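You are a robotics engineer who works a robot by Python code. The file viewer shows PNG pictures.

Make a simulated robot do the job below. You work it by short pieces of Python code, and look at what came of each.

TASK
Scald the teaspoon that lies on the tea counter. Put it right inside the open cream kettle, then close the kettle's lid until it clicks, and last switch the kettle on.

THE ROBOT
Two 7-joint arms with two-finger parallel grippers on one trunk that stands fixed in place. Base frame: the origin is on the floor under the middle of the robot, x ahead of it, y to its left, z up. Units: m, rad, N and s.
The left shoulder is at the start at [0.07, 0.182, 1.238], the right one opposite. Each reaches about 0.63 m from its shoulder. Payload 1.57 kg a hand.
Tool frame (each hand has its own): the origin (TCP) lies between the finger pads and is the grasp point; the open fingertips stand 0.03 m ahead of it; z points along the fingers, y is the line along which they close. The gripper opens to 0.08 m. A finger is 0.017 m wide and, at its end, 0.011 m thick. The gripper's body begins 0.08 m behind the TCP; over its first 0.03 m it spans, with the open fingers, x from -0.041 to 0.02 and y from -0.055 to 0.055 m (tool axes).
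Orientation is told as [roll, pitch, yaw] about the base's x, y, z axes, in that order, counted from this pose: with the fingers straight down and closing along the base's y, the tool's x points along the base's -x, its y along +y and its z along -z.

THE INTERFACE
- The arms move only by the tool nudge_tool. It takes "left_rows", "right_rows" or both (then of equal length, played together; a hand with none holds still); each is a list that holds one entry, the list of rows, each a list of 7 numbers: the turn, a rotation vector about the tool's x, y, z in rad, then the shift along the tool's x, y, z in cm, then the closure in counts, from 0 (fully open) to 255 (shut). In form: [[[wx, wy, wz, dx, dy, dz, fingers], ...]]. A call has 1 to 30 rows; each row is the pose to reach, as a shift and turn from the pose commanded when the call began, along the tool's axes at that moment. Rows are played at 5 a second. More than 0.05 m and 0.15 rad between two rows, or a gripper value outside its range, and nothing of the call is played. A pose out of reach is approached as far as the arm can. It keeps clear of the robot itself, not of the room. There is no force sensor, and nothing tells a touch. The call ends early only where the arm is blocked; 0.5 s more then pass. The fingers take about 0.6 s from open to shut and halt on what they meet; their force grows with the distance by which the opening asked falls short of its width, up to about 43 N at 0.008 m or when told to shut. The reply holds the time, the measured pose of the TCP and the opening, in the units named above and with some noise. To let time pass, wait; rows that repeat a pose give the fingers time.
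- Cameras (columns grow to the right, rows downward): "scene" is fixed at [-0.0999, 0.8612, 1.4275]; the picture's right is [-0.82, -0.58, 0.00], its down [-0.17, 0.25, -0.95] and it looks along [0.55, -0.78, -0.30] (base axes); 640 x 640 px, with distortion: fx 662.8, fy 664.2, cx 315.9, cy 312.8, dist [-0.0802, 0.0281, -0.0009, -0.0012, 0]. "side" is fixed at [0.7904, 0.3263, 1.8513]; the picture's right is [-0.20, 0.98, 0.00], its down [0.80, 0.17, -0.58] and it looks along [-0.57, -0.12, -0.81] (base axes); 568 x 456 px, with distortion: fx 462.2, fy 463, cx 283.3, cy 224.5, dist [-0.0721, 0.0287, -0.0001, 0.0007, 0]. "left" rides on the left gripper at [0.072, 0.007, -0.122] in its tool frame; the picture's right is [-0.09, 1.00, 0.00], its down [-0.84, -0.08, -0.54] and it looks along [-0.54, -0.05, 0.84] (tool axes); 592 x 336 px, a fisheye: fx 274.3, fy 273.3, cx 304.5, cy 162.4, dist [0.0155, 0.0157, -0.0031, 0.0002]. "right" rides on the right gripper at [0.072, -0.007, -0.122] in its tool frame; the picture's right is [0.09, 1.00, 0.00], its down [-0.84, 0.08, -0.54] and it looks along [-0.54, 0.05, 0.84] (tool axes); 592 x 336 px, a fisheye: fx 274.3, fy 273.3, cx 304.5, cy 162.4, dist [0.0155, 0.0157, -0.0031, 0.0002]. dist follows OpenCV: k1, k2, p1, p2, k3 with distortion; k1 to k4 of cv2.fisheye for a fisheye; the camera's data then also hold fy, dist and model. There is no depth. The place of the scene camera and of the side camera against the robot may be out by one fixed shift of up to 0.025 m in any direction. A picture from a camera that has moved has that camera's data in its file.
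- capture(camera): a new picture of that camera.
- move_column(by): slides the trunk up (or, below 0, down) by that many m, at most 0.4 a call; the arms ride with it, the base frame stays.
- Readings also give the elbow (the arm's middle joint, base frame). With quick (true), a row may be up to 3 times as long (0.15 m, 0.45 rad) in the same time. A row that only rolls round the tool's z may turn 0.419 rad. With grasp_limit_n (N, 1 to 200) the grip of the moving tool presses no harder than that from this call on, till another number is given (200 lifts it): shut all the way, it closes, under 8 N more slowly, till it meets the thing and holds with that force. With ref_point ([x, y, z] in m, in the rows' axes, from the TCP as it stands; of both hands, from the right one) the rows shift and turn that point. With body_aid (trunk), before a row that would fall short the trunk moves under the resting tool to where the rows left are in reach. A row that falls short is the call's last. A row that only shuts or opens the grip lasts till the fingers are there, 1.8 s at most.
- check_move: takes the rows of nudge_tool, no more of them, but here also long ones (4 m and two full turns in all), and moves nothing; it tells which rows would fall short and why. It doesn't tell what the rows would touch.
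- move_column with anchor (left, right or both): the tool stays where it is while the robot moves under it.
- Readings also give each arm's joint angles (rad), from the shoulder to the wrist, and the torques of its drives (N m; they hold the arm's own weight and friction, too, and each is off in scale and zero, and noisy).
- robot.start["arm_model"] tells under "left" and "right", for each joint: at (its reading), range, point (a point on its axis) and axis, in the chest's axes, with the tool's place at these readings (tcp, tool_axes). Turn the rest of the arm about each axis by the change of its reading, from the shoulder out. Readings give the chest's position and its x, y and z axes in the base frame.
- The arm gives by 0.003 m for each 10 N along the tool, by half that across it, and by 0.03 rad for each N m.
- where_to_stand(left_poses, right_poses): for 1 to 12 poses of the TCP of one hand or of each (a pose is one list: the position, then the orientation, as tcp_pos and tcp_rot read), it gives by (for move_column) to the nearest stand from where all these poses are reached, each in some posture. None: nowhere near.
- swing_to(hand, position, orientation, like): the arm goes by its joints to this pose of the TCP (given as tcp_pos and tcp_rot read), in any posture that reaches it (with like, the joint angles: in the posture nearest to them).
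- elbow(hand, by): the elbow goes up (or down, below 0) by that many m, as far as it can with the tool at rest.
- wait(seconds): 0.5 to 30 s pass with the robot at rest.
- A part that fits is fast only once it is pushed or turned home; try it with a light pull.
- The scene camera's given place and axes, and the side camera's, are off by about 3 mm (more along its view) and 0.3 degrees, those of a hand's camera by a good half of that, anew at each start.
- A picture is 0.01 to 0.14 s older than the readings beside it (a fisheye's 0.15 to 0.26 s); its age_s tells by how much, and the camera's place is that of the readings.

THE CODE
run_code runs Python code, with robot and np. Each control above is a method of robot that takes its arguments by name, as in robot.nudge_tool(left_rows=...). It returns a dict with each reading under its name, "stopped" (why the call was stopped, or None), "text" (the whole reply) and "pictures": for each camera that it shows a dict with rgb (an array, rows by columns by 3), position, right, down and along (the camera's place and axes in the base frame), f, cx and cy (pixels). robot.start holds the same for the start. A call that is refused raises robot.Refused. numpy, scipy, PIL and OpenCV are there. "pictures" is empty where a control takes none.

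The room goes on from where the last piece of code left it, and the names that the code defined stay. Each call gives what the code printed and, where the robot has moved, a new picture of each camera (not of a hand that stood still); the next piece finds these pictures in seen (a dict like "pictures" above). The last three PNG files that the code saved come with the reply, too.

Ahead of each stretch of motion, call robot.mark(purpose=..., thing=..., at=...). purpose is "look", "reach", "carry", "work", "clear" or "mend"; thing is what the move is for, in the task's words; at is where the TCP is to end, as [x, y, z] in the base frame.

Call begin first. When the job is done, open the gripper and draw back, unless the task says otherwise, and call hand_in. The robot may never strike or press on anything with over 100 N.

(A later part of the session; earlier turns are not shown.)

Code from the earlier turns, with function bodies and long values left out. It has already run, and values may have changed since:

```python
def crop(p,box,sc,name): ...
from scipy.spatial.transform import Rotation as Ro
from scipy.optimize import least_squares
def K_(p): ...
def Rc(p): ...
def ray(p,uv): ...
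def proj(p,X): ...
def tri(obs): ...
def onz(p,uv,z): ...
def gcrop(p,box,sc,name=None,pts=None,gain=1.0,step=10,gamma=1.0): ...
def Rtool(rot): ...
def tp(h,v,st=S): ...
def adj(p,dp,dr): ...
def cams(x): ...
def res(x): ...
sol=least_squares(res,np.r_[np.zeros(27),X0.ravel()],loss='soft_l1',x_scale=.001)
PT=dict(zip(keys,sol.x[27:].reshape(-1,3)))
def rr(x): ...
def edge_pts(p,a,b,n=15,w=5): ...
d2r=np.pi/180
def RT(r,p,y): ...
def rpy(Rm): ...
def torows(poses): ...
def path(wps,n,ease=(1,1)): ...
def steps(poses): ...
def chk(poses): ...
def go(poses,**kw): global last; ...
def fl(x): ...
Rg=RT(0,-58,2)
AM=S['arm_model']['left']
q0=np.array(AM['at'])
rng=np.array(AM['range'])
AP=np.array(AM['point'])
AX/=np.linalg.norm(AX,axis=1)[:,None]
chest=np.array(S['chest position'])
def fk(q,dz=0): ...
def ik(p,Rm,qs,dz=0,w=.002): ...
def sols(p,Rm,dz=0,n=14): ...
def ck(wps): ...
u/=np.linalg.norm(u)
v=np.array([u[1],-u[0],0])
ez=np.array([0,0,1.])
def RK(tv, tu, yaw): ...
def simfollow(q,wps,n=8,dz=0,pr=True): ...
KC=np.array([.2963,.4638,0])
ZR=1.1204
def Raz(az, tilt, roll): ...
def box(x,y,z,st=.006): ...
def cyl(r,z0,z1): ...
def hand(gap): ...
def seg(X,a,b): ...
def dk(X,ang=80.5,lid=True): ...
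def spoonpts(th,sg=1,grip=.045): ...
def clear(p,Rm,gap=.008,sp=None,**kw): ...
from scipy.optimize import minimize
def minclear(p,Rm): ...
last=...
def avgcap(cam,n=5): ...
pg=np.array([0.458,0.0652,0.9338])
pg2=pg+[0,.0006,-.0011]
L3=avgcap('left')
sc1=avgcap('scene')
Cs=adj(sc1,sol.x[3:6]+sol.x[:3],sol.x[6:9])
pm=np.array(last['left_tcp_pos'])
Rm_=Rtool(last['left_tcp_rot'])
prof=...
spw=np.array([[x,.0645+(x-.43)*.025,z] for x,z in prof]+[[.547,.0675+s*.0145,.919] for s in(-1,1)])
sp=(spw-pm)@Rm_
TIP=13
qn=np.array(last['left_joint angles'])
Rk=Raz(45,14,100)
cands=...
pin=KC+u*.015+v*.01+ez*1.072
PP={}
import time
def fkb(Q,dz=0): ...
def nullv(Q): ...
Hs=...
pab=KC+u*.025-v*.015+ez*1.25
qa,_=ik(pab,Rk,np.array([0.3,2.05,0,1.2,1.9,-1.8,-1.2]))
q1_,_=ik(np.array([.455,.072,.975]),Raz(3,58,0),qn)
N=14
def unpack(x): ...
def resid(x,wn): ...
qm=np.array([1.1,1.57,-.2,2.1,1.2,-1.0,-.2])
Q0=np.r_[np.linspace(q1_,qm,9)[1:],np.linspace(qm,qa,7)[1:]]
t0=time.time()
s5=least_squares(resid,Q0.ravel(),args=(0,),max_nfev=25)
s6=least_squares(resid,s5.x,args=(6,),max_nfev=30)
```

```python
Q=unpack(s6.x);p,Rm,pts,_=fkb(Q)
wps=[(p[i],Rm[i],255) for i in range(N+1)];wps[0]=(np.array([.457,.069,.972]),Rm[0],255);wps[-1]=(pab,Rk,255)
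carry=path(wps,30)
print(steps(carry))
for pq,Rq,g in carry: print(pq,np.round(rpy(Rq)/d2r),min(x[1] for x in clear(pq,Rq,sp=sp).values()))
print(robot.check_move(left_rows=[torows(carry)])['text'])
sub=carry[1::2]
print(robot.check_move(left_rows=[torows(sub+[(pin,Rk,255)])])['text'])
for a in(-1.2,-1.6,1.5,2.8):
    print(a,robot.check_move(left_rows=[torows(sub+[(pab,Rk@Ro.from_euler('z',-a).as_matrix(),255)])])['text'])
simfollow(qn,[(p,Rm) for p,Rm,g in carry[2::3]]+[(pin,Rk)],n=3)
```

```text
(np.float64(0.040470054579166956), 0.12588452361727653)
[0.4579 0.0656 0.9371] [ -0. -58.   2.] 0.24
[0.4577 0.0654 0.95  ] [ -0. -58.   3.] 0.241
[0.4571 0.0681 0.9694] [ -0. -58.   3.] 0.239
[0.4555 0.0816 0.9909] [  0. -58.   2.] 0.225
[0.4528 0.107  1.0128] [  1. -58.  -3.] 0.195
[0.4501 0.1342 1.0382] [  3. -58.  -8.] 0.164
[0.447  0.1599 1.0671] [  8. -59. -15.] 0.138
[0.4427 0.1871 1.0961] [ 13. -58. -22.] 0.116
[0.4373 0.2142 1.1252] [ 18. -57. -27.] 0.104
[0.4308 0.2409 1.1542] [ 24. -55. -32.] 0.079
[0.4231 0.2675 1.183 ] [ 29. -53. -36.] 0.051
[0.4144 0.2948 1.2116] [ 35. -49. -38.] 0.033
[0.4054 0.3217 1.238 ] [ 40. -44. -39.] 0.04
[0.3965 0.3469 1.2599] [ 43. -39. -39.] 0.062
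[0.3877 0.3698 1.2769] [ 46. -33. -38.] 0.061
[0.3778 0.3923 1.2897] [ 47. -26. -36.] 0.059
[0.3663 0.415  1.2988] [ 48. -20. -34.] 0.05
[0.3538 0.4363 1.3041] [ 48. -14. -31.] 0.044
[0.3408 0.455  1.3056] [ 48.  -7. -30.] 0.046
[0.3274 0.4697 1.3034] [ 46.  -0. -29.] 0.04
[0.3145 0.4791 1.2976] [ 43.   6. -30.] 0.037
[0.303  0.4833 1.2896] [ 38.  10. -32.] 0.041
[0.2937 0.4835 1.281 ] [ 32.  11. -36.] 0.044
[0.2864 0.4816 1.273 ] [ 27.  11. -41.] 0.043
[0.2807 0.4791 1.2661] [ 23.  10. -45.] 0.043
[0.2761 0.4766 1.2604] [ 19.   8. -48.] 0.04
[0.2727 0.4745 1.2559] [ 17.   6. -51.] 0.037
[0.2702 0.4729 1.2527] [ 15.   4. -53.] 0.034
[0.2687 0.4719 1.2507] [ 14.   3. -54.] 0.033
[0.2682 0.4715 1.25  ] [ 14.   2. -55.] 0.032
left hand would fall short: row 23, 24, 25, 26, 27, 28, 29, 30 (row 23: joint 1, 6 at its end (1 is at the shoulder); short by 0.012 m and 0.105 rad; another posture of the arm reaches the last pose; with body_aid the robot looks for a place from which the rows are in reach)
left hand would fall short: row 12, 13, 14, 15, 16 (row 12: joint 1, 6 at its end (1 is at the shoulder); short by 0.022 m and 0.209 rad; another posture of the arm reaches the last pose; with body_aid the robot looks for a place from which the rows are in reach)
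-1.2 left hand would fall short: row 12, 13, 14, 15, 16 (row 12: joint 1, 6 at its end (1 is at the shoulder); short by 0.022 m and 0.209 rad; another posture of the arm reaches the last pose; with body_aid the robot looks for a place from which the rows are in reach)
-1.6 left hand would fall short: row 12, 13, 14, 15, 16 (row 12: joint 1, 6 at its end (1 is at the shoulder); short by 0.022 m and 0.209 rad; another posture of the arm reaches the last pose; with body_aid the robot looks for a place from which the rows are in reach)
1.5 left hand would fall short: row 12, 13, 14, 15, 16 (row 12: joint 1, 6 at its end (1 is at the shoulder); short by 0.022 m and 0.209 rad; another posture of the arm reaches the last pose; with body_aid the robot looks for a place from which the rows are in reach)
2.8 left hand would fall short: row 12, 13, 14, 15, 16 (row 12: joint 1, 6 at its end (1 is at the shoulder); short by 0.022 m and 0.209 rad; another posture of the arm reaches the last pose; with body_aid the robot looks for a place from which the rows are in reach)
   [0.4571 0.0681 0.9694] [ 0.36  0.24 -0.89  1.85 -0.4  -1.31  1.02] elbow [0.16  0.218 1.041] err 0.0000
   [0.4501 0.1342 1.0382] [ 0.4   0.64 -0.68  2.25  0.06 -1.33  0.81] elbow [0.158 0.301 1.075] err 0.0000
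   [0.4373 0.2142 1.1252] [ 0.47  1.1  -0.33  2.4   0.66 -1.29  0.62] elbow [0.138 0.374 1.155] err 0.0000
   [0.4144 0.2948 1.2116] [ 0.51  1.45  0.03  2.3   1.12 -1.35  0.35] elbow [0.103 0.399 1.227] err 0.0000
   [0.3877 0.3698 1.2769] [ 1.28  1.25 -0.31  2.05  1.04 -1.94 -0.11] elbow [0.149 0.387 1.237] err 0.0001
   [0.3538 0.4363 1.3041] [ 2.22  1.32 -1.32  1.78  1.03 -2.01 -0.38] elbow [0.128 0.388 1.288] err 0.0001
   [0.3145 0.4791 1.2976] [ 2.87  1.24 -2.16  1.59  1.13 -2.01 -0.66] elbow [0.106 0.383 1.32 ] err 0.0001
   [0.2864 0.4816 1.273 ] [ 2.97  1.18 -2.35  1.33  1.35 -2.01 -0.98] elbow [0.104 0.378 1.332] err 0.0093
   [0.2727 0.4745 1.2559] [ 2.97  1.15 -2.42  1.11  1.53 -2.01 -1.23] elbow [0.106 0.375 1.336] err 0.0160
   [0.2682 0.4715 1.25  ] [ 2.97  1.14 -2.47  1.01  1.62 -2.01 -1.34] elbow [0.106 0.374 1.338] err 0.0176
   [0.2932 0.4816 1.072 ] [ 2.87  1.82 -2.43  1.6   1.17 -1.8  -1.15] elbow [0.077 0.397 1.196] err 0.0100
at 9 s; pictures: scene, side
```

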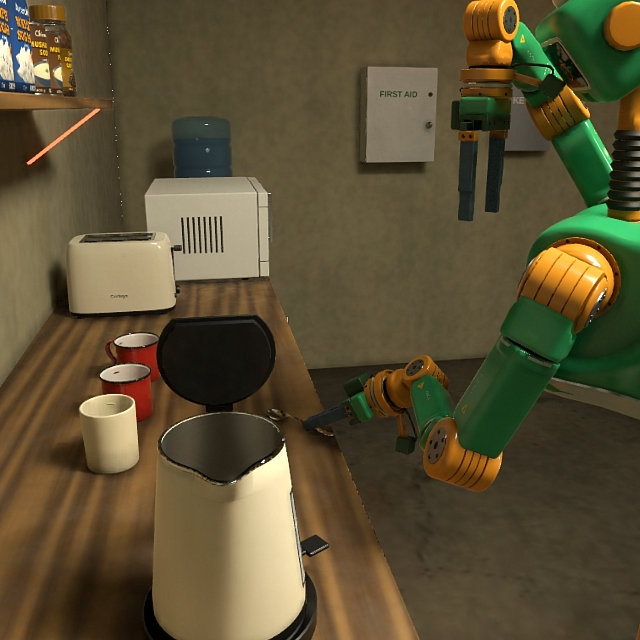

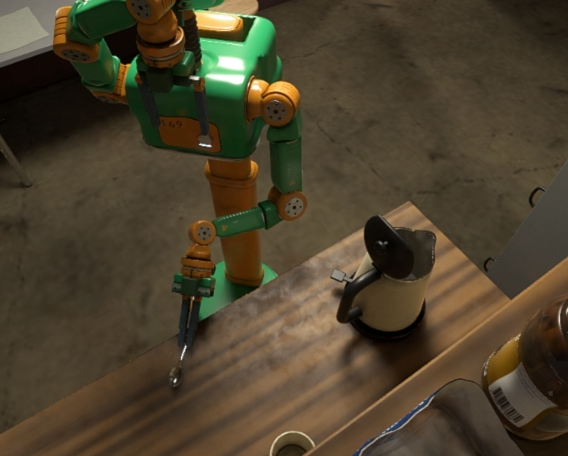

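```python
VAR={}
for kk,q3c in[(5,-.35),(5,-.6),(6,-.6),(5,.3)]:
    f=lambda x:np.r_[resid(x,6),(x.reshape(-1,7)[kk-1,1:3]-[np.pi/2,q3c])*6]
    s7=least_squares(f,s6.x,max_nfev=25)
    Q=unpack(s7.x);p,Rm,pts,_=fkb(Q)
    wps=[(p[i],Rm[i],255) for i in range(N+1)];wps[0]=(np.array([.457,.069,.972]),Rm[0],255);wps[-1]=(pab,Rk,255)
    c=path(wps,30);VAR[(kk,q3c)]=(Q,c)
    print(kk,q3c,s7.cost,steps(c),min(min(x[1] for x in clear(pq,Rq,sp=sp).values()) for pq,Rq,g in c[6:]))
    print(np.c_[np.round(Q,2),np.round(p,3),np.round(Rm[:,:,2],2),np.linalg.norm(pts[:,5]-[.0712,.402,1.238],axis=1)-.203][::2])
    print(robot.check_move(left_rows=[torows(c)])['text'])
    print('sim end',simfollow(qn,[(p,Rm) for p,Rm,g in c],n=2,pr=False))
```

```text
5 -0.35 1.663071091782089 (np.float64(0.04123189799019941), 0.13392700044982725) 0.032
[[ 0.36    0.26   -0.89    1.89   -0.39   -1.33    1.      0.455   0.072   0.975   0.85    0.04   -0.53    0.2219]
 [ 0.39    0.83   -0.67    2.29    0.11   -1.14    0.81    0.453   0.15    1.058   0.89   -0.14   -0.44    0.1059]
 [ 0.51    1.35   -0.43    2.39    0.67   -1.01    0.68    0.44    0.225   1.142   0.88   -0.12   -0.46    0.0352]
 [ 0.65    1.72   -0.25    2.35    1.09   -1.07    0.5     0.414   0.298   1.221   0.88    0.09   -0.47    0.0131]
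 [ 0.6     1.95   -0.02    2.15    1.35   -1.23    0.13    0.382   0.371   1.282   0.8     0.33   -0.51    0.0282]
 [ 0.43    2.17    0.06    1.87    1.49   -1.39   -0.22    0.343   0.441   1.306   0.56    0.57   -0.6     0.0578]
 [ 0.25    2.27    0.05    1.61    1.61   -1.56   -0.63    0.302   0.481   1.292   0.26    0.62   -0.74    0.0766]
 [ 0.22    2.12    0.08    1.22    1.89   -1.81   -1.28    0.268   0.472   1.25    0.17    0.17   -0.97    0.0682]]
every row is in reach
sim end [ 0.2141  2.1236  0.0809  1.2201  1.8959 -1.8089 -1.285 ]
5 -0.6 1.8039073165735968 (np.float64(0.04300811298304663), 0.13825464309483884) 0.032
[[ 0.36    0.26   -0.89    1.89   -0.39   -1.33    1.      0.455   0.072   0.975   0.85    0.04   -0.53    0.2219]
 [ 0.42    0.89   -0.78    2.25    0.02   -0.99    0.8     0.456   0.139   1.053   0.9    -0.2    -0.39    0.1101]
 [ 0.64    1.38   -0.66    2.37    0.6    -0.87    0.61    0.444   0.209   1.134   0.88   -0.19   -0.43    0.0393]
 [ 0.83    1.71   -0.47    2.39    1.06   -1.      0.44    0.414   0.282   1.215   0.89    0.02   -0.45    0.0082]
 [ 0.84    1.88   -0.21    2.25    1.29   -1.25    0.09    0.377   0.36    1.28    0.84    0.3    -0.46    0.0132]
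 [ 0.62    2.09   -0.02    2.      1.41   -1.41   -0.24    0.336   0.435   1.308   0.63    0.55   -0.55    0.0393]
 [ 0.35    2.23    0.04    1.69    1.56   -1.58   -0.62    0.297   0.479   1.295   0.3     0.63   -0.72    0.0674]
 [ 0.22    2.11    0.09    1.22    1.88   -1.82   -1.28    0.268   0.472   1.25    0.17    0.17   -0.97    0.0681]]
every row is in reach
sim end [ 0.2159  2.1375  0.0583  1.2201  1.9151 -1.7947 -1.2901]
6 -0.6 2.094120483154802 (np.float64(0.044378331485652116), 0.1405660234796543) 0.031
[[ 0.36    0.26   -0.89    1.89   -0.39   -1.33    1.      0.455   0.072   0.975   0.85    0.04   -0.53    0.2219]
 [ 0.36    0.7    -0.82    2.16   -0.29   -1.05    0.94    0.466   0.129   1.043   0.95   -0.1    -0.31    0.1421]
 [ 0.48    1.16   -0.7     2.32    0.09   -0.86    0.88    0.465   0.189   1.114   0.95   -0.17   -0.27    0.0687]
 [ 0.66    1.59   -0.57    2.39    0.55   -0.82    0.83    0.445   0.257   1.19    0.95   -0.06   -0.31    0.0163]
 [ 0.72    1.88   -0.26    2.35    1.07   -1.05    0.5     0.403   0.332   1.262   0.9     0.22   -0.38    0.0089]
 [ 0.52    2.17   -0.04    2.08    1.39   -1.23    0.06    0.36    0.41    1.298   0.68    0.52   -0.51    0.0402]
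 [ 0.3     2.32   -0.02    1.73    1.59   -1.46   -0.46    0.31    0.474   1.291   0.31    0.65   -0.7     0.0688]
 [ 0.22    2.16    0.03    1.22    1.94   -1.77   -1.29    0.268   0.472   1.25    0.17    0.17   -0.97    0.0681]]
every row is in reach
sim end [ 0.2178  2.186  -0.0166  1.2201  1.9819 -1.7462 -1.3097]
5 0.3 1.7407282024284423 (np.float64(0.04016467114195642), 0.12677677470237309) 0.032
[[ 0.36    0.26   -0.89    1.89   -0.39   -1.33    1.      0.455   0.072   0.975   0.85    0.04   -0.53    0.2219]
 [ 0.32    0.86   -0.41    2.36    0.42   -1.22    0.82    0.439   0.166   1.072   0.83   -0.18   -0.52    0.0796]
 [ 0.14    1.4     0.16    2.36    1.05   -1.1     0.62    0.42    0.25    1.165   0.84   -0.13   -0.53    0.015 ]
 [ 0.25    1.75    0.34    2.12    1.43   -1.3     0.28    0.4     0.324   1.243   0.78    0.12   -0.62    0.0345]
 [ 0.21    2.03    0.38    1.82    1.55   -1.45   -0.05    0.374   0.395   1.294   0.63    0.38   -0.67    0.0715]
 [ 0.16    2.16    0.32    1.62    1.52   -1.58   -0.36    0.34    0.456   1.31    0.42    0.57   -0.7     0.0882]
 [ 0.13    2.19    0.24    1.47    1.56   -1.71   -0.73    0.301   0.484   1.291   0.2     0.57   -0.79    0.0887]
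 [ 0.19    2.04    0.24    1.22    1.77   -1.9    -1.26    0.268   0.472   1.25    0.17    0.17   -0.97    0.0683]]
every row is in reach
sim end [ 0.1871  2.04    0.2328  1.2202  1.7792 -1.8969 -1.2599]
at 9 s; pictures: scene, side
```

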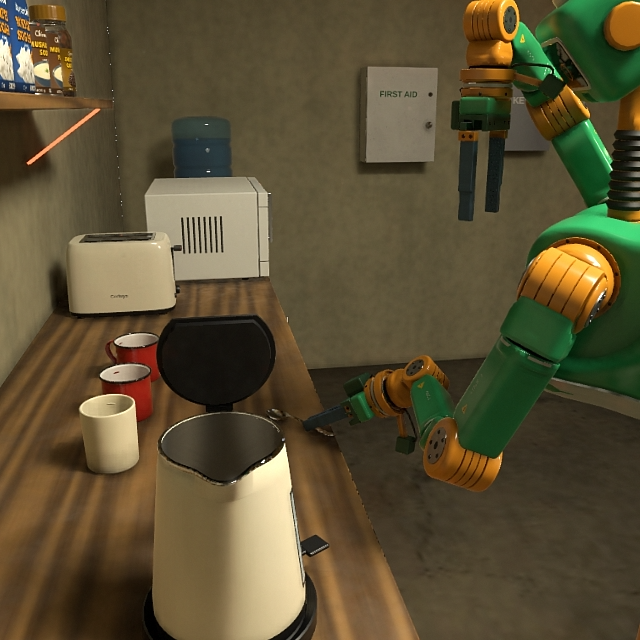

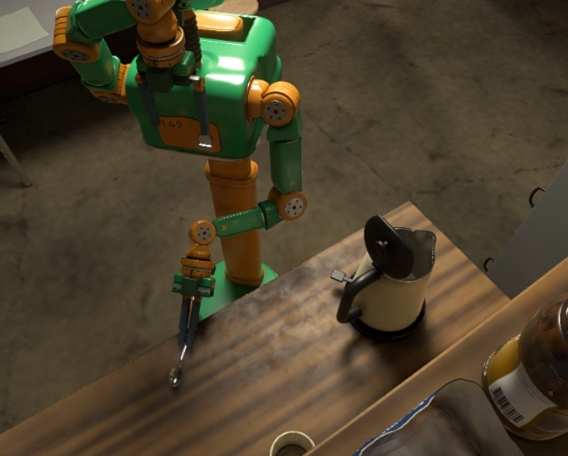

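```python
Q,c=VAR[(5,-.6)]
for pq,Rq,g in c[8:24:2]: print(pq,clear(pq,Rq,sp=sp))
p,Rm,pts,_=fkb(Q)
robot.mark(purpose="carry",thing="teaspoon",at=pin.tolist())
go(path([(np.array([.456,.071,.975]),Rm[0],255)],4))
L4=avgcap('left',3);pm=np.array(last['left_tcp_pos']);Rm_=Rtool(last['left_tcp_rot'])
gcrop(L4,(250,70,360,170),9,'a.png',gamma=.5,pts=proj(L4,sp@Rm_.T+pm))
sc1=avgcap('scene',3);Cs=adj(sc1,sol.x[3:6]+sol.x[:3],sol.x[6:9]);gcrop(Cs,(258,365,358,440),11,'b.png',gamma=.6,pts=proj(Cs,sp@Rm_.T+pm))
```

```text
[0.4483 0.1921 1.1148] {'fing': ('handle', 0.147), 'body': ('lid', 0.106), 'cam': ('handle', 0.092), 'spoon': ('handle', 0.158)}
[0.4303 0.2468 1.1772] {'fing': ('lid', 0.134), 'body': ('lid', 0.082), 'cam': ('lid', 0.05), 'spoon': ('handle', 0.12)}
[0.4036 0.3032 1.2357] {'fing': ('lid', 0.101), 'body': ('lid', 0.079), 'cam': ('lid', 0.034), 'spoon': ('lid', 0.105)}
[0.3761 0.361  1.2806] {'fing': ('lid', 0.084), 'body': ('lid', 0.088), 'cam': ('lid', 0.075), 'spoon': ('lid', 0.06)}
[0.3491 0.4126 1.3034] {'fing': ('lid', 0.051), 'body': ('lid', 0.086), 'cam': ('lid', 0.113), 'spoon': ('lid', 0.063)}
[0.325  0.4513 1.3084] {'fing': ('lid', 0.053), 'body': ('lid', 0.092), 'cam': ('lid', 0.132), 'spoon': ('lid', 0.044)}
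[0.304  0.4745 1.3003] {'fing': ('lid', 0.056), 'body': ('lid', 0.09), 'cam': ('lid', 0.141), 'spoon': ('lid', 0.035)}
[0.2877 0.4809 1.2836] {'fing': ('lid', 0.06), 'body': ('lid', 0.095), 'cam': ('lid', 0.149), 'spoon': ('lid', 0.044)}
time: 10.4
left_tcp_pos: [0.4556, 0.0716, 0.9741]
left_tcp_rot: [-0.004, -1.014, 0.057]
left_finger_gap: 0.0061
left_joint angles: [0.351, 0.255, -0.878, 1.888, -0.396, -1.323, 0.995]
left_joint torques: [4.17, -1.56, 1.18, 2.63, -0.72, 0.51, 0.05]
left_elbow: [0.1565, 0.2217, 1.0372]
right_tcp_pos: [0.2271, 0.0355, 1.3133]
right_tcp_rot: [0.003, 0.003, 0.002]
right_finger_gap: 0.0799
right_joint angles: [2.585, -0.115, -1.452, 1.0, -0.635, 2.011, -1.737]
right_joint torques: [3.35, 2.94, 1.43, -2.11, 0.07, 0.01, 0.01]
right_elbow: [0.1821, -0.1382, 1.4235]
left joints allow a turn about the tool's z of: [5.585, -1.571]
trunk travel left (down, up): [-0.875, 0.065]
chest position: [0.0022, 0.0005, 1.2381]
chest axes: [[1.0, 0.0, -0.0021], [0.0, 1.0, -0.0006], [0.0021, 0.0006, 1.0]]
stopped None err [-0.0004  0.0006 -0.0009] [-0.002  -0.0018  0.0012]
at 10 s; pictures: scene, left, side, a.png, b.png
```

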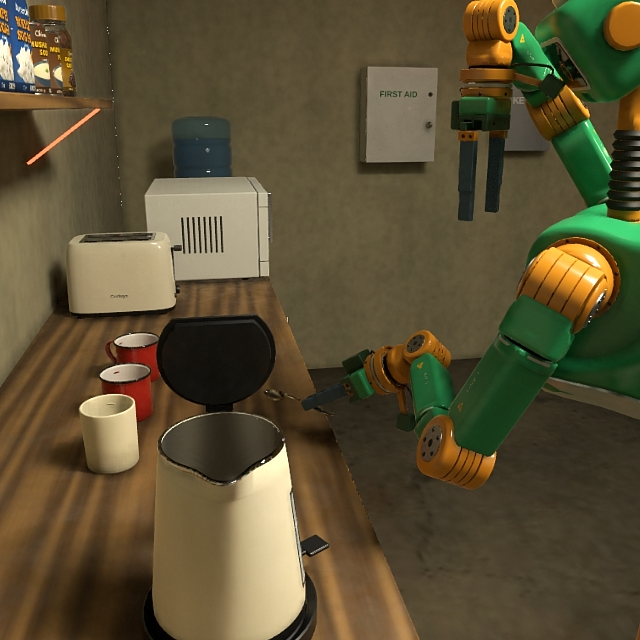

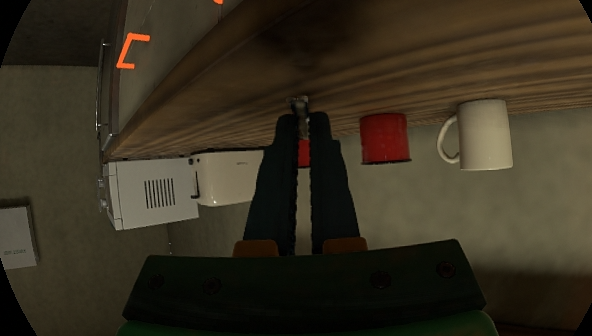

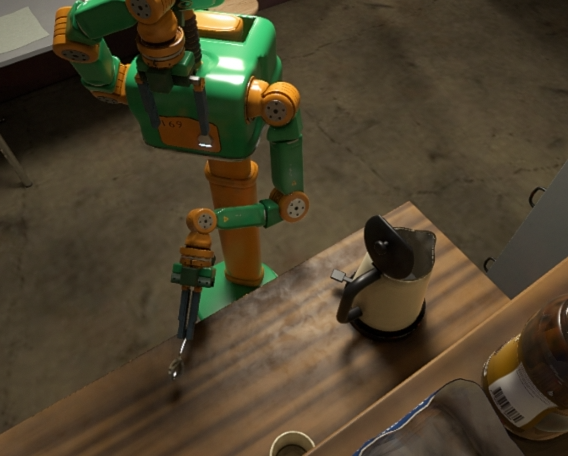

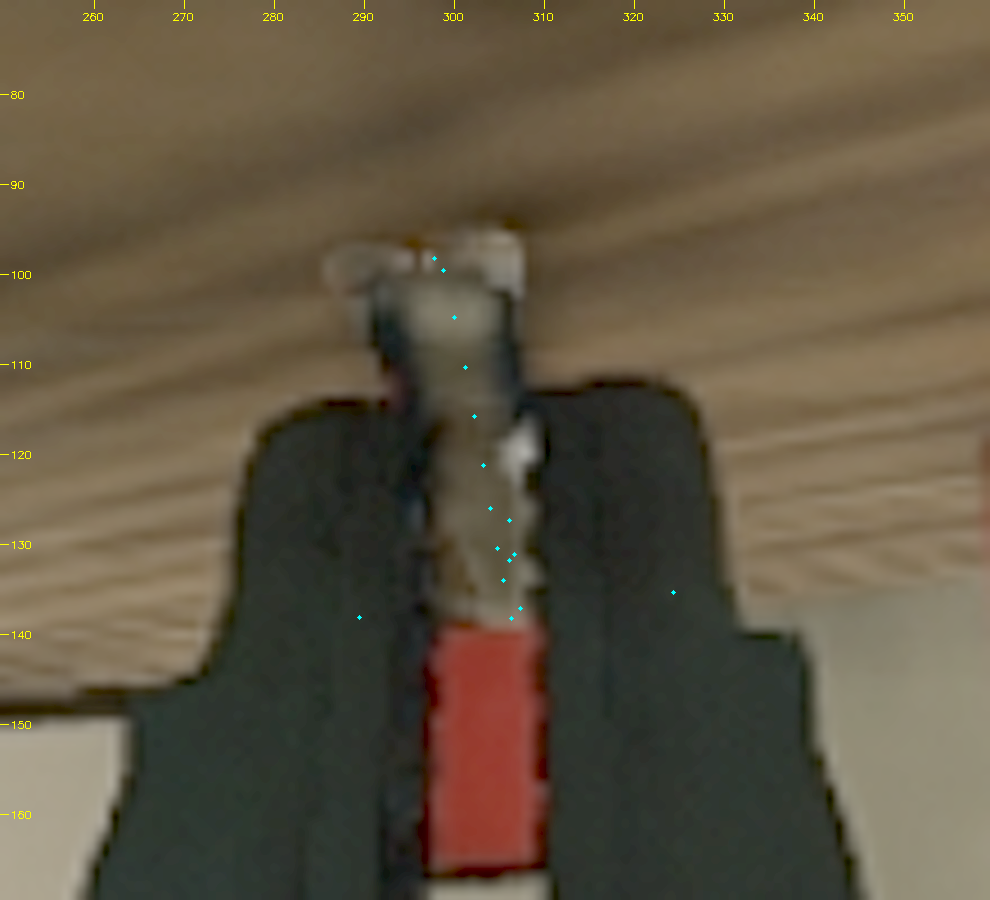

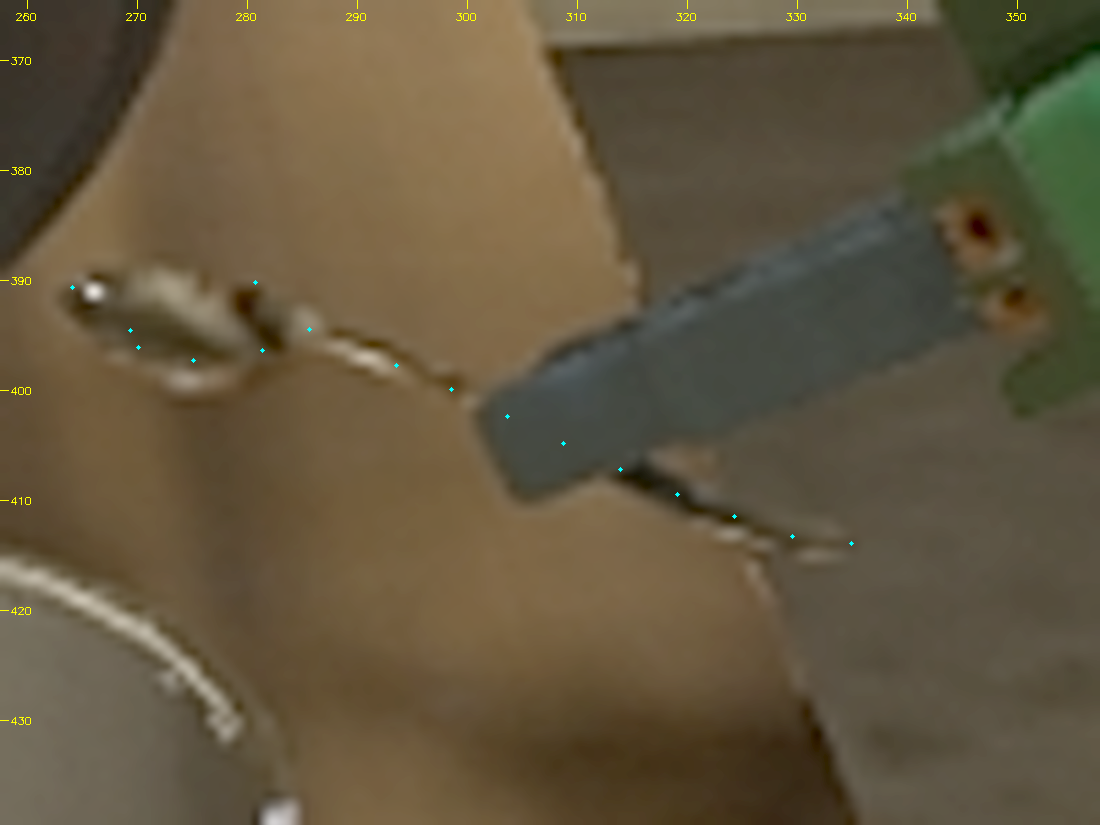

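```python
wps=[(p[i],Rm[i],255) for i in range(1,N+1)];wps[-1]=(pab,Rk,255)
c=path(wps,29);print(steps(c),min(min(x[1] for x in clear(pq,Rq,sp=sp).values()) for pq,Rq,g in c[6:]))
t=robot.check_move(left_rows=[torows(c)])['text'];print(t)
if 'every row is in reach' in t and steps(c)[0]<.05 and steps(c)[1]<.15:
    go(c)
```

```text
(np.float64(0.042772481630139206), 0.1368513898208898) 0.032
every row is in reach
time: 17.2
left_tcp_pos: [0.2681, 0.4719, 1.2498]
left_tcp_rot: [0.235, 0.044, -0.954]
left_finger_gap: 0.0061
left_joint angles: [0.215, 2.131, 0.089, 1.227, 1.899, -1.817, -1.274]
left_joint torques: [1.95, 5.92, 2.61, -1.31, -0.08, 0.14, -0.01]
left_elbow: [0.0686, 0.3661, 1.358]
right_tcp_pos: [0.2255, 0.0378, 1.3127]
right_tcp_rot: [0.001, 0.003, 0.002]
right_finger_gap: 0.0799
right_joint angles: [2.583, -0.11, -1.452, 1.0, -0.635, 2.012, -1.74]
right_joint torques: [3.09, 3.03, 1.3, -2.17, 0.03, 0.01, -0.05]
right_elbow: [0.1799, -0.1359, 1.4235]
left joints allow a turn about the tool's z of: [1.745, -4.538]
trunk travel left (down, up): [-0.875, 0.065]
chest position: [0.0015, 0.0021, 1.2371]
chest axes: [[1.0, 0.0, -0.0014], [0.0, 1.0, -0.0024], [0.0014, 0.0024, 1.0]]
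stopped None err [-0.0001  0.0004 -0.0002] [-0.0017  0.0059  0.0011]
at 17 s; pictures: scene, left, side
```

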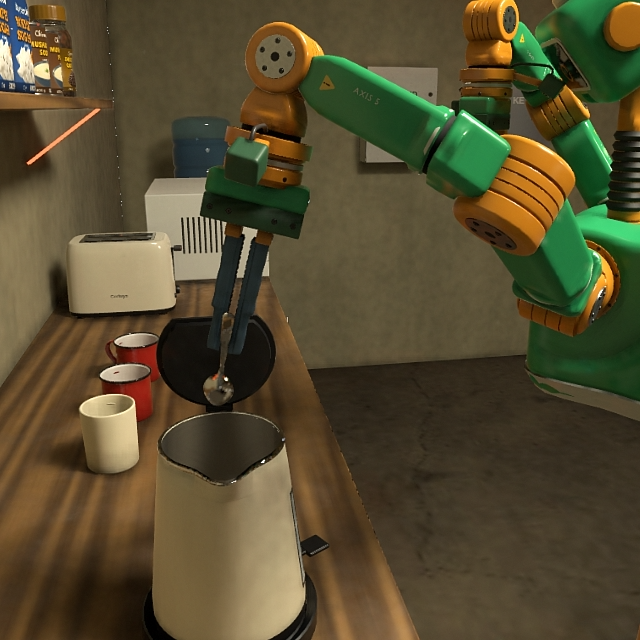

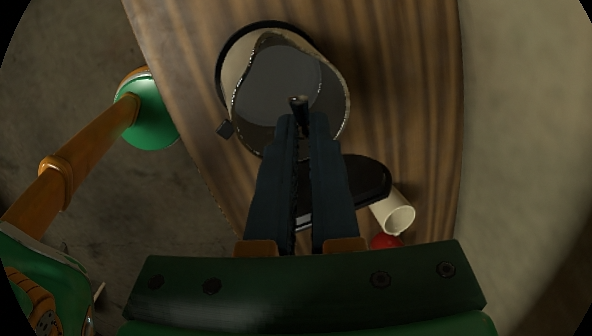

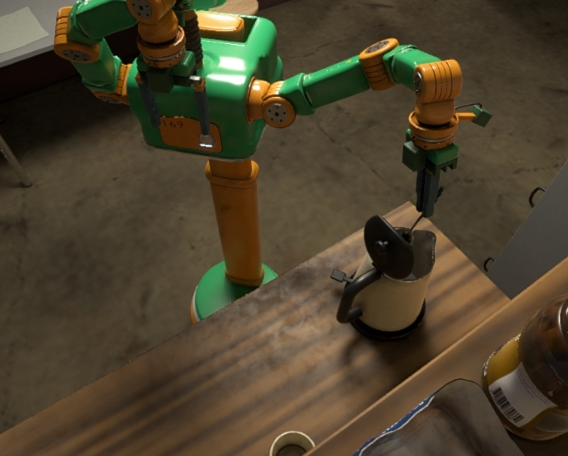

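```python
L5=avgcap('left',4);pm=np.array(last['left_tcp_pos']);Rm_=Rtool(last['left_tcp_rot'])
def circ(z,r,n=36): return np.array([KC+[r*np.cos(a),r*np.sin(a),z] for a in np.linspace(0,2*np.pi,n,endpoint=False)])
gcrop(L5,(205,10,405,240),5,'a.png',gamma=.5,pts=proj(L5,np.r_[circ(ZR,.0585),[PT[k] for k in('swA','swB','swD','lidN','lidF','spout')]]))
sc1=avgcap('scene',3);Cs=adj(sc1,sol.x[3:6]+sol.x[:3],sol.x[6:9]);gcrop(Cs,(150,120,320,490),3,'b.png',gamma=.6,pts=proj(Cs,sp@Rm_.T+pm))
```

```text
at 17 s; pictures: a.png, b.png
```

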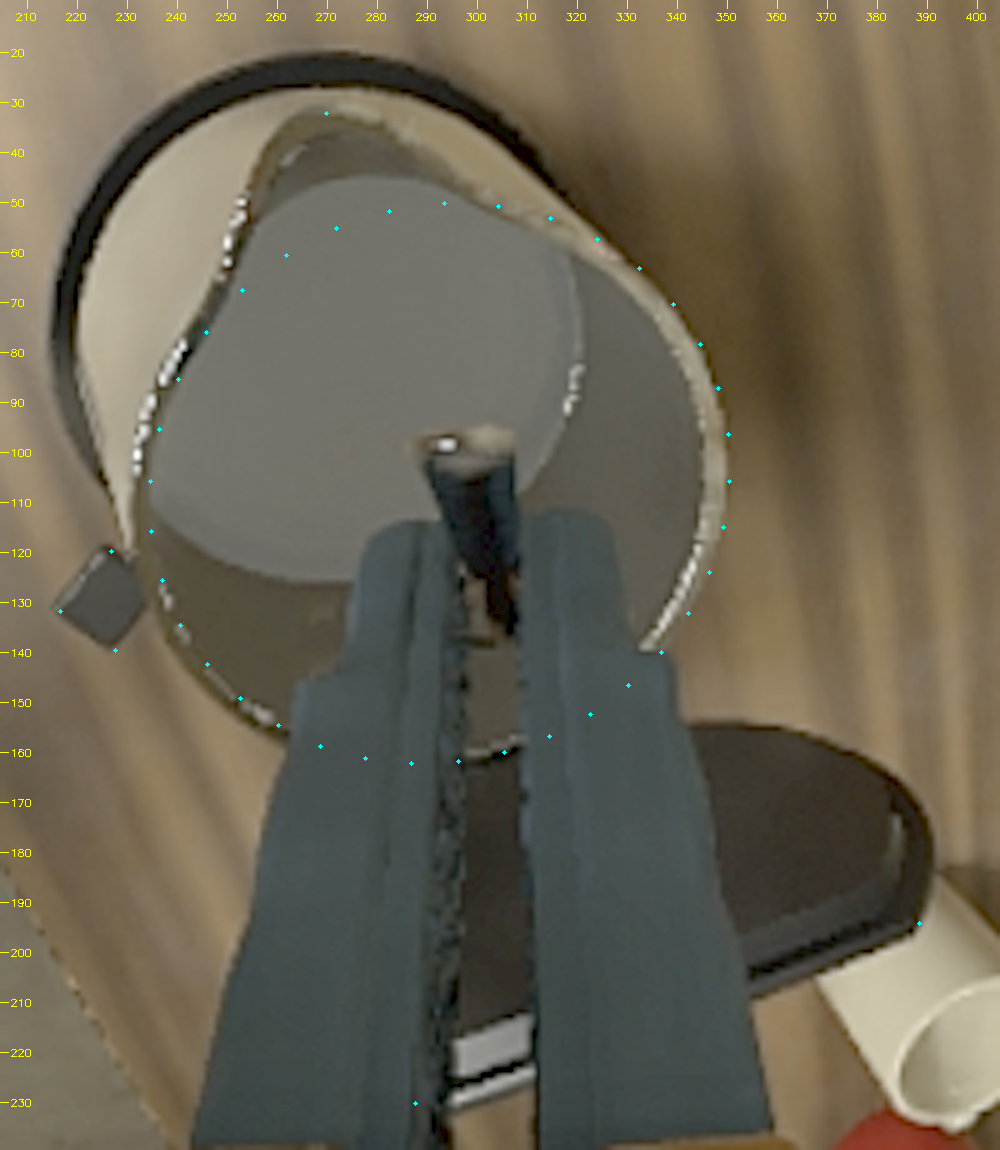

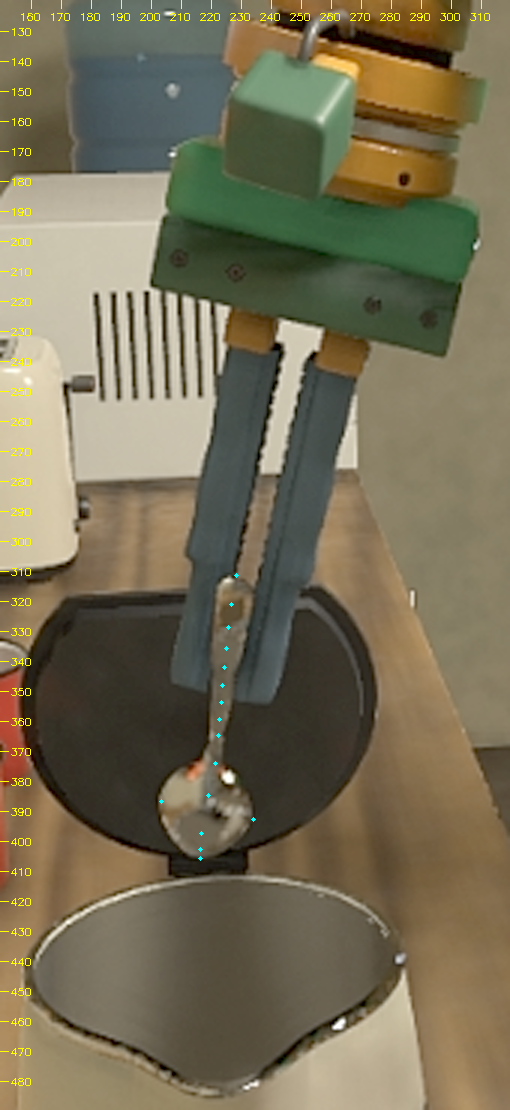

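```python
wp=[(280,44.5),(262,48.5),(319,62),(321,78),(317,95),(309,107),(270,126),(250,121.5),(237,111)]
rp=[(349.5,100),(346,83),(338,69),(345,125),(335,140),(232,110),(234,128),(243,145),(255,155),(233,92),(300,162)]
s8=least_squares(lambda x:[np.linalg.norm(onz(L5,q,ZR)[:2]-x[:2])-x[2] for q in rp],[.296,.464,.058]);print('rim',s8.x)
for z in(.93,.95,.97,.99,1.01):
    s9=least_squares(lambda x:[np.linalg.norm(onz(L5,q,z)[:2]-x[:2])-x[2] for q in wp],[.296,.464,.058]);print(z,s9.x,s9.x[:2]-s8.x[:2])
KC[:2]=(KC[:2]+s8.x[:2])/2
H0=hand(.024);H0['spoon']=sp
for tv,tu,yaw,z in[(0,0,-46,1.06),(5,0,-46,1.06),(5,-4,-46,1.06),(5,4,-46,1.06),(5,0,-46,1.065),(8,0,-50,1.065),(3,0,-48,1.063)]:
    Rr=RK(tv,tu,yaw)
    s=minimize(lambda x:-minclear(np.r_[x,z],Rr).min(),KC[:2]+u[:2]*.015,method='Nelder-Mead',options=dict(xatol=5e-4,fatol=2e-4,initial_simplex=KC[:2]+u[:2]*.015+np.array([[0,0],[.01,0],[0,.01]])))
    pq=np.r_[s.x,z];print(tv,tu,yaw,pq,'uv %.4f %.4f'%((pq-KC)@u,(pq-KC)@v),clear(pq,Rr,gap=.024,sp=sp),'tip',(pq+Rr@sp[TIP])[2])
```

```text
rim [0.2941 0.4628 0.0598]
0.93 [0.3131 0.4501 0.073 ] [ 0.019  -0.0127]
0.95 [0.3086 0.4529 0.0697] [ 0.0145 -0.0099]
0.97 [0.304  0.4557 0.0664] [ 0.0099 -0.0071]
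0.99 [0.2994 0.4585 0.0631] [ 0.0053 -0.0042]
1.01 [0.2949 0.4614 0.0598] [ 0.0008 -0.0014]
0 0 -46 [0.2858 0.4729 1.06  ] uv 0.0135 -0.0002 {'fing': ('wall', 0.022), 'body': ('lid', 0.011), 'cam': ('wall', 0.042), 'spoon': ('wall', 0.011)} tip 0.956457477172456
5 0 -46 [0.2877 0.475  1.06  ] uv 0.0137 0.0027 {'fing': ('wall', 0.02), 'body': ('lid', 0.011), 'cam': ('wall', 0.04), 'spoon': ('wall', 0.011)} tip 0.9567287349858031
5 -4 -46 [0.291  0.4606 1.06  ] uv 0.0009 -0.0050 {'fing': ('wall', 0.017), 'body': ('wall', 0.012), 'cam': ('wall', 0.036), 'spoon': ('wall', 0.017)} tip 0.9601258162732237
5 4 -46 [0.2813 0.478  1.06  ] uv 0.0202 0.0001 {'fing': ('wall', 0.016), 'body': ('lid', 0.005), 'cam': ('wall', 0.042), 'spoon': ('wall', 0.005)} tip 0.9538341828816993
5 0 -46 [0.2879 0.4728 1.065 ] uv 0.0120 0.0013 {'fing': ('wall', 0.02), 'body': ('lid', 0.012), 'cam': ('wall', 0.044), 'spoon': ('wall', 0.012)} tip 0.961728734985803
8 0 -50 [0.2877 0.4734 1.065 ] uv 0.0125 0.0015 {'fing': ('wall', 0.017), 'body': ('lid', 0.012), 'cam': ('wall', 0.043), 'spoon': ('wall', 0.012)} tip 0.9618301223871795
3 0 -48 [0.2873 0.4732 1.063 ] uv 0.0126 0.0012 {'fing': ('wall', 0.021), 'body': ('lid', 0.012), 'cam': ('wall', 0.043), 'spoon': ('wall', 0.012)} tip 0.9594430275041241
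at 17 s; pictures: none, as the robot has not moved
```

```python
Rr=RK(5,-2.5,-47);pr=KC+u*.008+v*.001+ez*1.062
c=path([(KC+u*.019-v*.008+ez*1.18,RK(10,-1.5,-51),255),(KC+u*.011-v*.001+ez*1.11,RK(6,-2.5,-48),255),(pr,Rr,255)],16)
for pq,Rq,g in c: print(pq,clear(pq,Rq,sp=sp))
t=robot.check_move(left_rows=[torows(c)])['text'];print(t)
if 'every row is in reach' in t and min(min(x[1] for x in clear(pq,Rq,sp=sp).values()) for pq,Rq,g in c)>.008:
    robot.mark(purpose="carry",thing="teaspoon",at=pr.tolist())
    go(c)
```

```text
[0.2685 0.4716 1.2471] {'fing': ('lid', 0.052), 'body': ('lid', 0.096), 'cam': ('lid', 0.153), 'spoon': ('lid', 0.032)}
[0.2693 0.4716 1.239 ] {'fing': ('lid', 0.052), 'body': ('lid', 0.088), 'cam': ('lid', 0.147), 'spoon': ('lid', 0.032)}
[0.2706 0.4716 1.2268] {'fing': ('lid', 0.051), 'body': ('lid', 0.077), 'cam': ('lid', 0.138), 'spoon': ('wall', 0.032)}
[0.2721 0.4716 1.2124] {'fing': ('lid', 0.05), 'body': ('lid', 0.064), 'cam': ('lid', 0.127), 'spoon': ('handle', 0.025)}
[0.2739 0.4716 1.1977] {'fing': ('wall', 0.047), 'body': ('lid', 0.051), 'cam': ('lid', 0.118), 'spoon': ('handle', 0.022)}
[0.2758 0.4715 1.1831] {'fing': ('wall', 0.036), 'body': ('lid', 0.039), 'cam': ('lid', 0.108), 'spoon': ('handle', 0.025)}
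[0.2781 0.4714 1.1685] {'fing': ('wall', 0.027), 'body': ('lid', 0.027), 'cam': ('lid', 0.1), 'spoon': ('wall', 0.028)}
[0.2804 0.4713 1.1539] {'fing': ('wall', 0.025), 'body': ('lid', 0.018), 'cam': ('lid', 0.094), 'spoon': ('wall', 0.027)}
[0.2828 0.471  1.1393] {'fing': ('wall', 0.026), 'body': ('lid', 0.014), 'cam': ('lid', 0.088), 'spoon': ('wall', 0.021)}
[0.285  0.4708 1.1248] {'fing': ('wall', 0.027), 'body': ('lid', 0.014), 'cam': ('lid', 0.085), 'spoon': ('wall', 0.014)}
[0.2869 0.4706 1.1101] {'fing': ('wall', 0.027), 'body': ('lid', 0.013), 'cam': ('lid', 0.084), 'spoon': ('wall', 0.009)}
[0.2883 0.4703 1.0955] {'fing': ('wall', 0.027), 'body': ('lid', 0.012), 'cam': ('wall', 0.073), 'spoon': ('wall', 0.011)}
[0.2892 0.4701 1.0821] {'fing': ('wall', 0.027), 'body': ('lid', 0.014), 'cam': ('wall', 0.06), 'spoon': ('wall', 0.013)}
[0.2899 0.4699 1.0714] {'fing': ('wall', 0.027), 'body': ('lid', 0.015), 'cam': ('wall', 0.049), 'spoon': ('wall', 0.015)}
[0.2903 0.4698 1.0644] {'fing': ('wall', 0.027), 'body': ('lid', 0.016), 'cam': ('wall', 0.042), 'spoon': ('wall', 0.016)}
[0.2904 0.4698 1.062 ] {'fing': ('wall', 0.027), 'body': ('wall', 0.014), 'cam': ('wall', 0.04), 'spoon': ('wall', 0.016)}
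every row is in reach
time: 20.9
left_tcp_pos: [0.2911, 0.4699, 1.062]
left_tcp_rot: [0.087, -0.046, -0.826]
left_finger_gap: 0.0061
left_joint angles: [0.426, 1.759, -0.482, 1.45, 1.74, -1.443, -1.028]
left_joint torques: [3.23, 6.14, 3.05, -0.85, 0.0, 0.13, -0.01]
left_elbow: [0.0763, 0.4002, 1.2748]
right_tcp_pos: [0.2258, 0.0378, 1.3127]
right_tcp_rot: [0.001, 0.003, 0.002]
right_finger_gap: 0.0799
right_joint angles: [2.581, -0.106, -1.452, 1.009, -0.635, 2.009, -1.737]
right_joint torques: [3.35, 3.08, 1.25, -2.14, 0.05, 0.0, -0.03]
right_elbow: [0.1808, -0.1418, 1.4209]
left joints allow a turn about the tool's z of: [1.92, -4.538]
trunk travel left (down, up): [-0.875, 0.065]
chest position: [0.0019, 0.0031, 1.2374]
chest axes: [[1.0, 0.0, -0.0016], [0.0, 1.0, -0.0025], [0.0016, 0.0025, 1.0]]
stopped None err [0.0007 0.0001 0.    ] [-0.0031 -0.0018 -0.002 ]
at 21 s; pictures: scene, left, side
```

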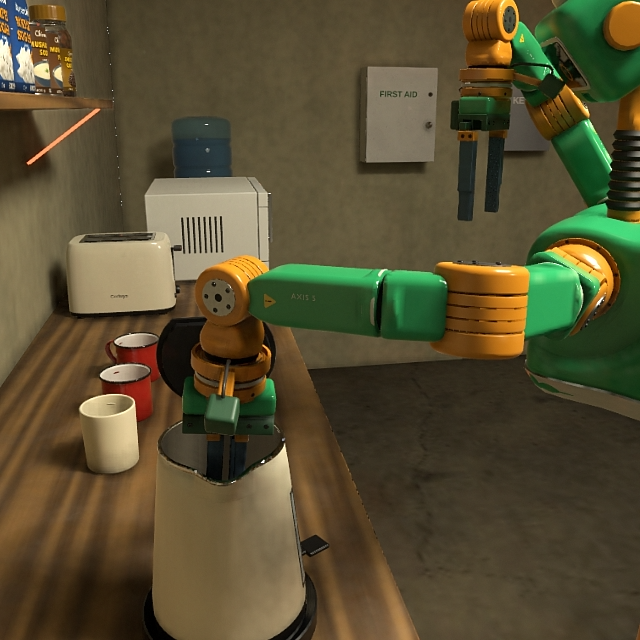

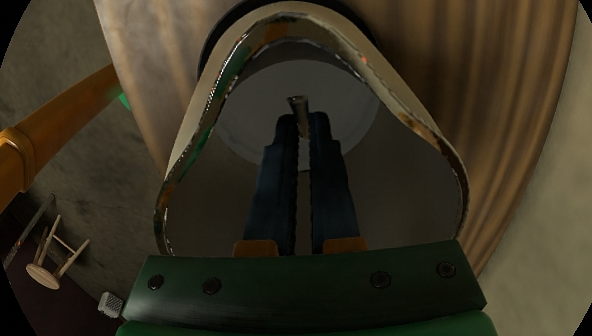

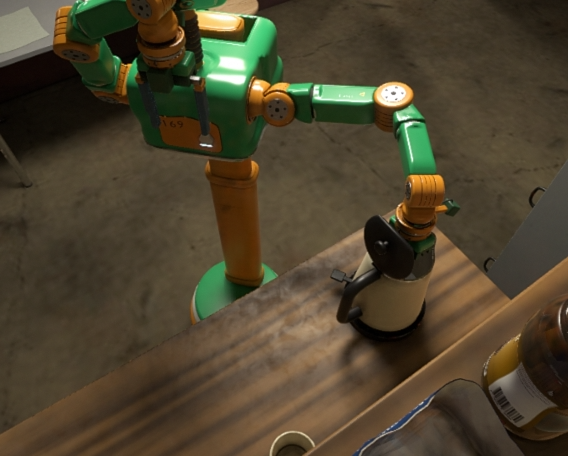

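```python
robot.mark(purpose="clear",thing="teaspoon",at=pr.tolist())
go([(pr,Rr,225),(pr,Rr,185),(pr,Rr,150),(pr,Rr,150)])
L6=avgcap('left',4);gcrop(L6,(200,30,410,250),4,'a.png',gamma=.5,step=20)
```

```text
time: 22.0
left_tcp_pos: [0.2912, 0.47, 1.0616]
left_tcp_rot: [0.085, -0.042, -0.823]
left_finger_gap: 0.0334
left_joint angles: [0.419, 1.749, -0.464, 1.445, 1.726, -1.457, -1.026]
left_joint torques: [2.9, 6.21, 2.95, -0.61, -0.03, 0.11, 0.0]
left_elbow: [0.076, 0.3967, 1.2683]
right_tcp_pos: [0.2256, 0.0378, 1.3127]
right_tcp_rot: [0.001, 0.003, 0.002]
right_finger_gap: 0.0799
right_joint angles: [2.581, -0.106, -1.452, 1.009, -0.635, 2.009, -1.738]
right_joint torques: [3.26, 3.28, 1.16, -2.27, 0.03, 0.01, -0.03]
right_elbow: [0.1808, -0.1418, 1.4209]
left joints allow a turn about the tool's z of: [1.92, -4.538]
trunk travel left (down, up): [-0.875, 0.065]
chest position: [0.0018, 0.0031, 1.2374]
chest axes: [[1.0, 0.0, -0.0015], [0.0, 1.0, -0.0025], [0.0015, 0.0025, 1.0]]
stopped None err [ 0.0008  0.0002 -0.0004] [-0.0015  0.0024  0.001 ]
at 22 s; pictures: scene, left, side, a.png
```

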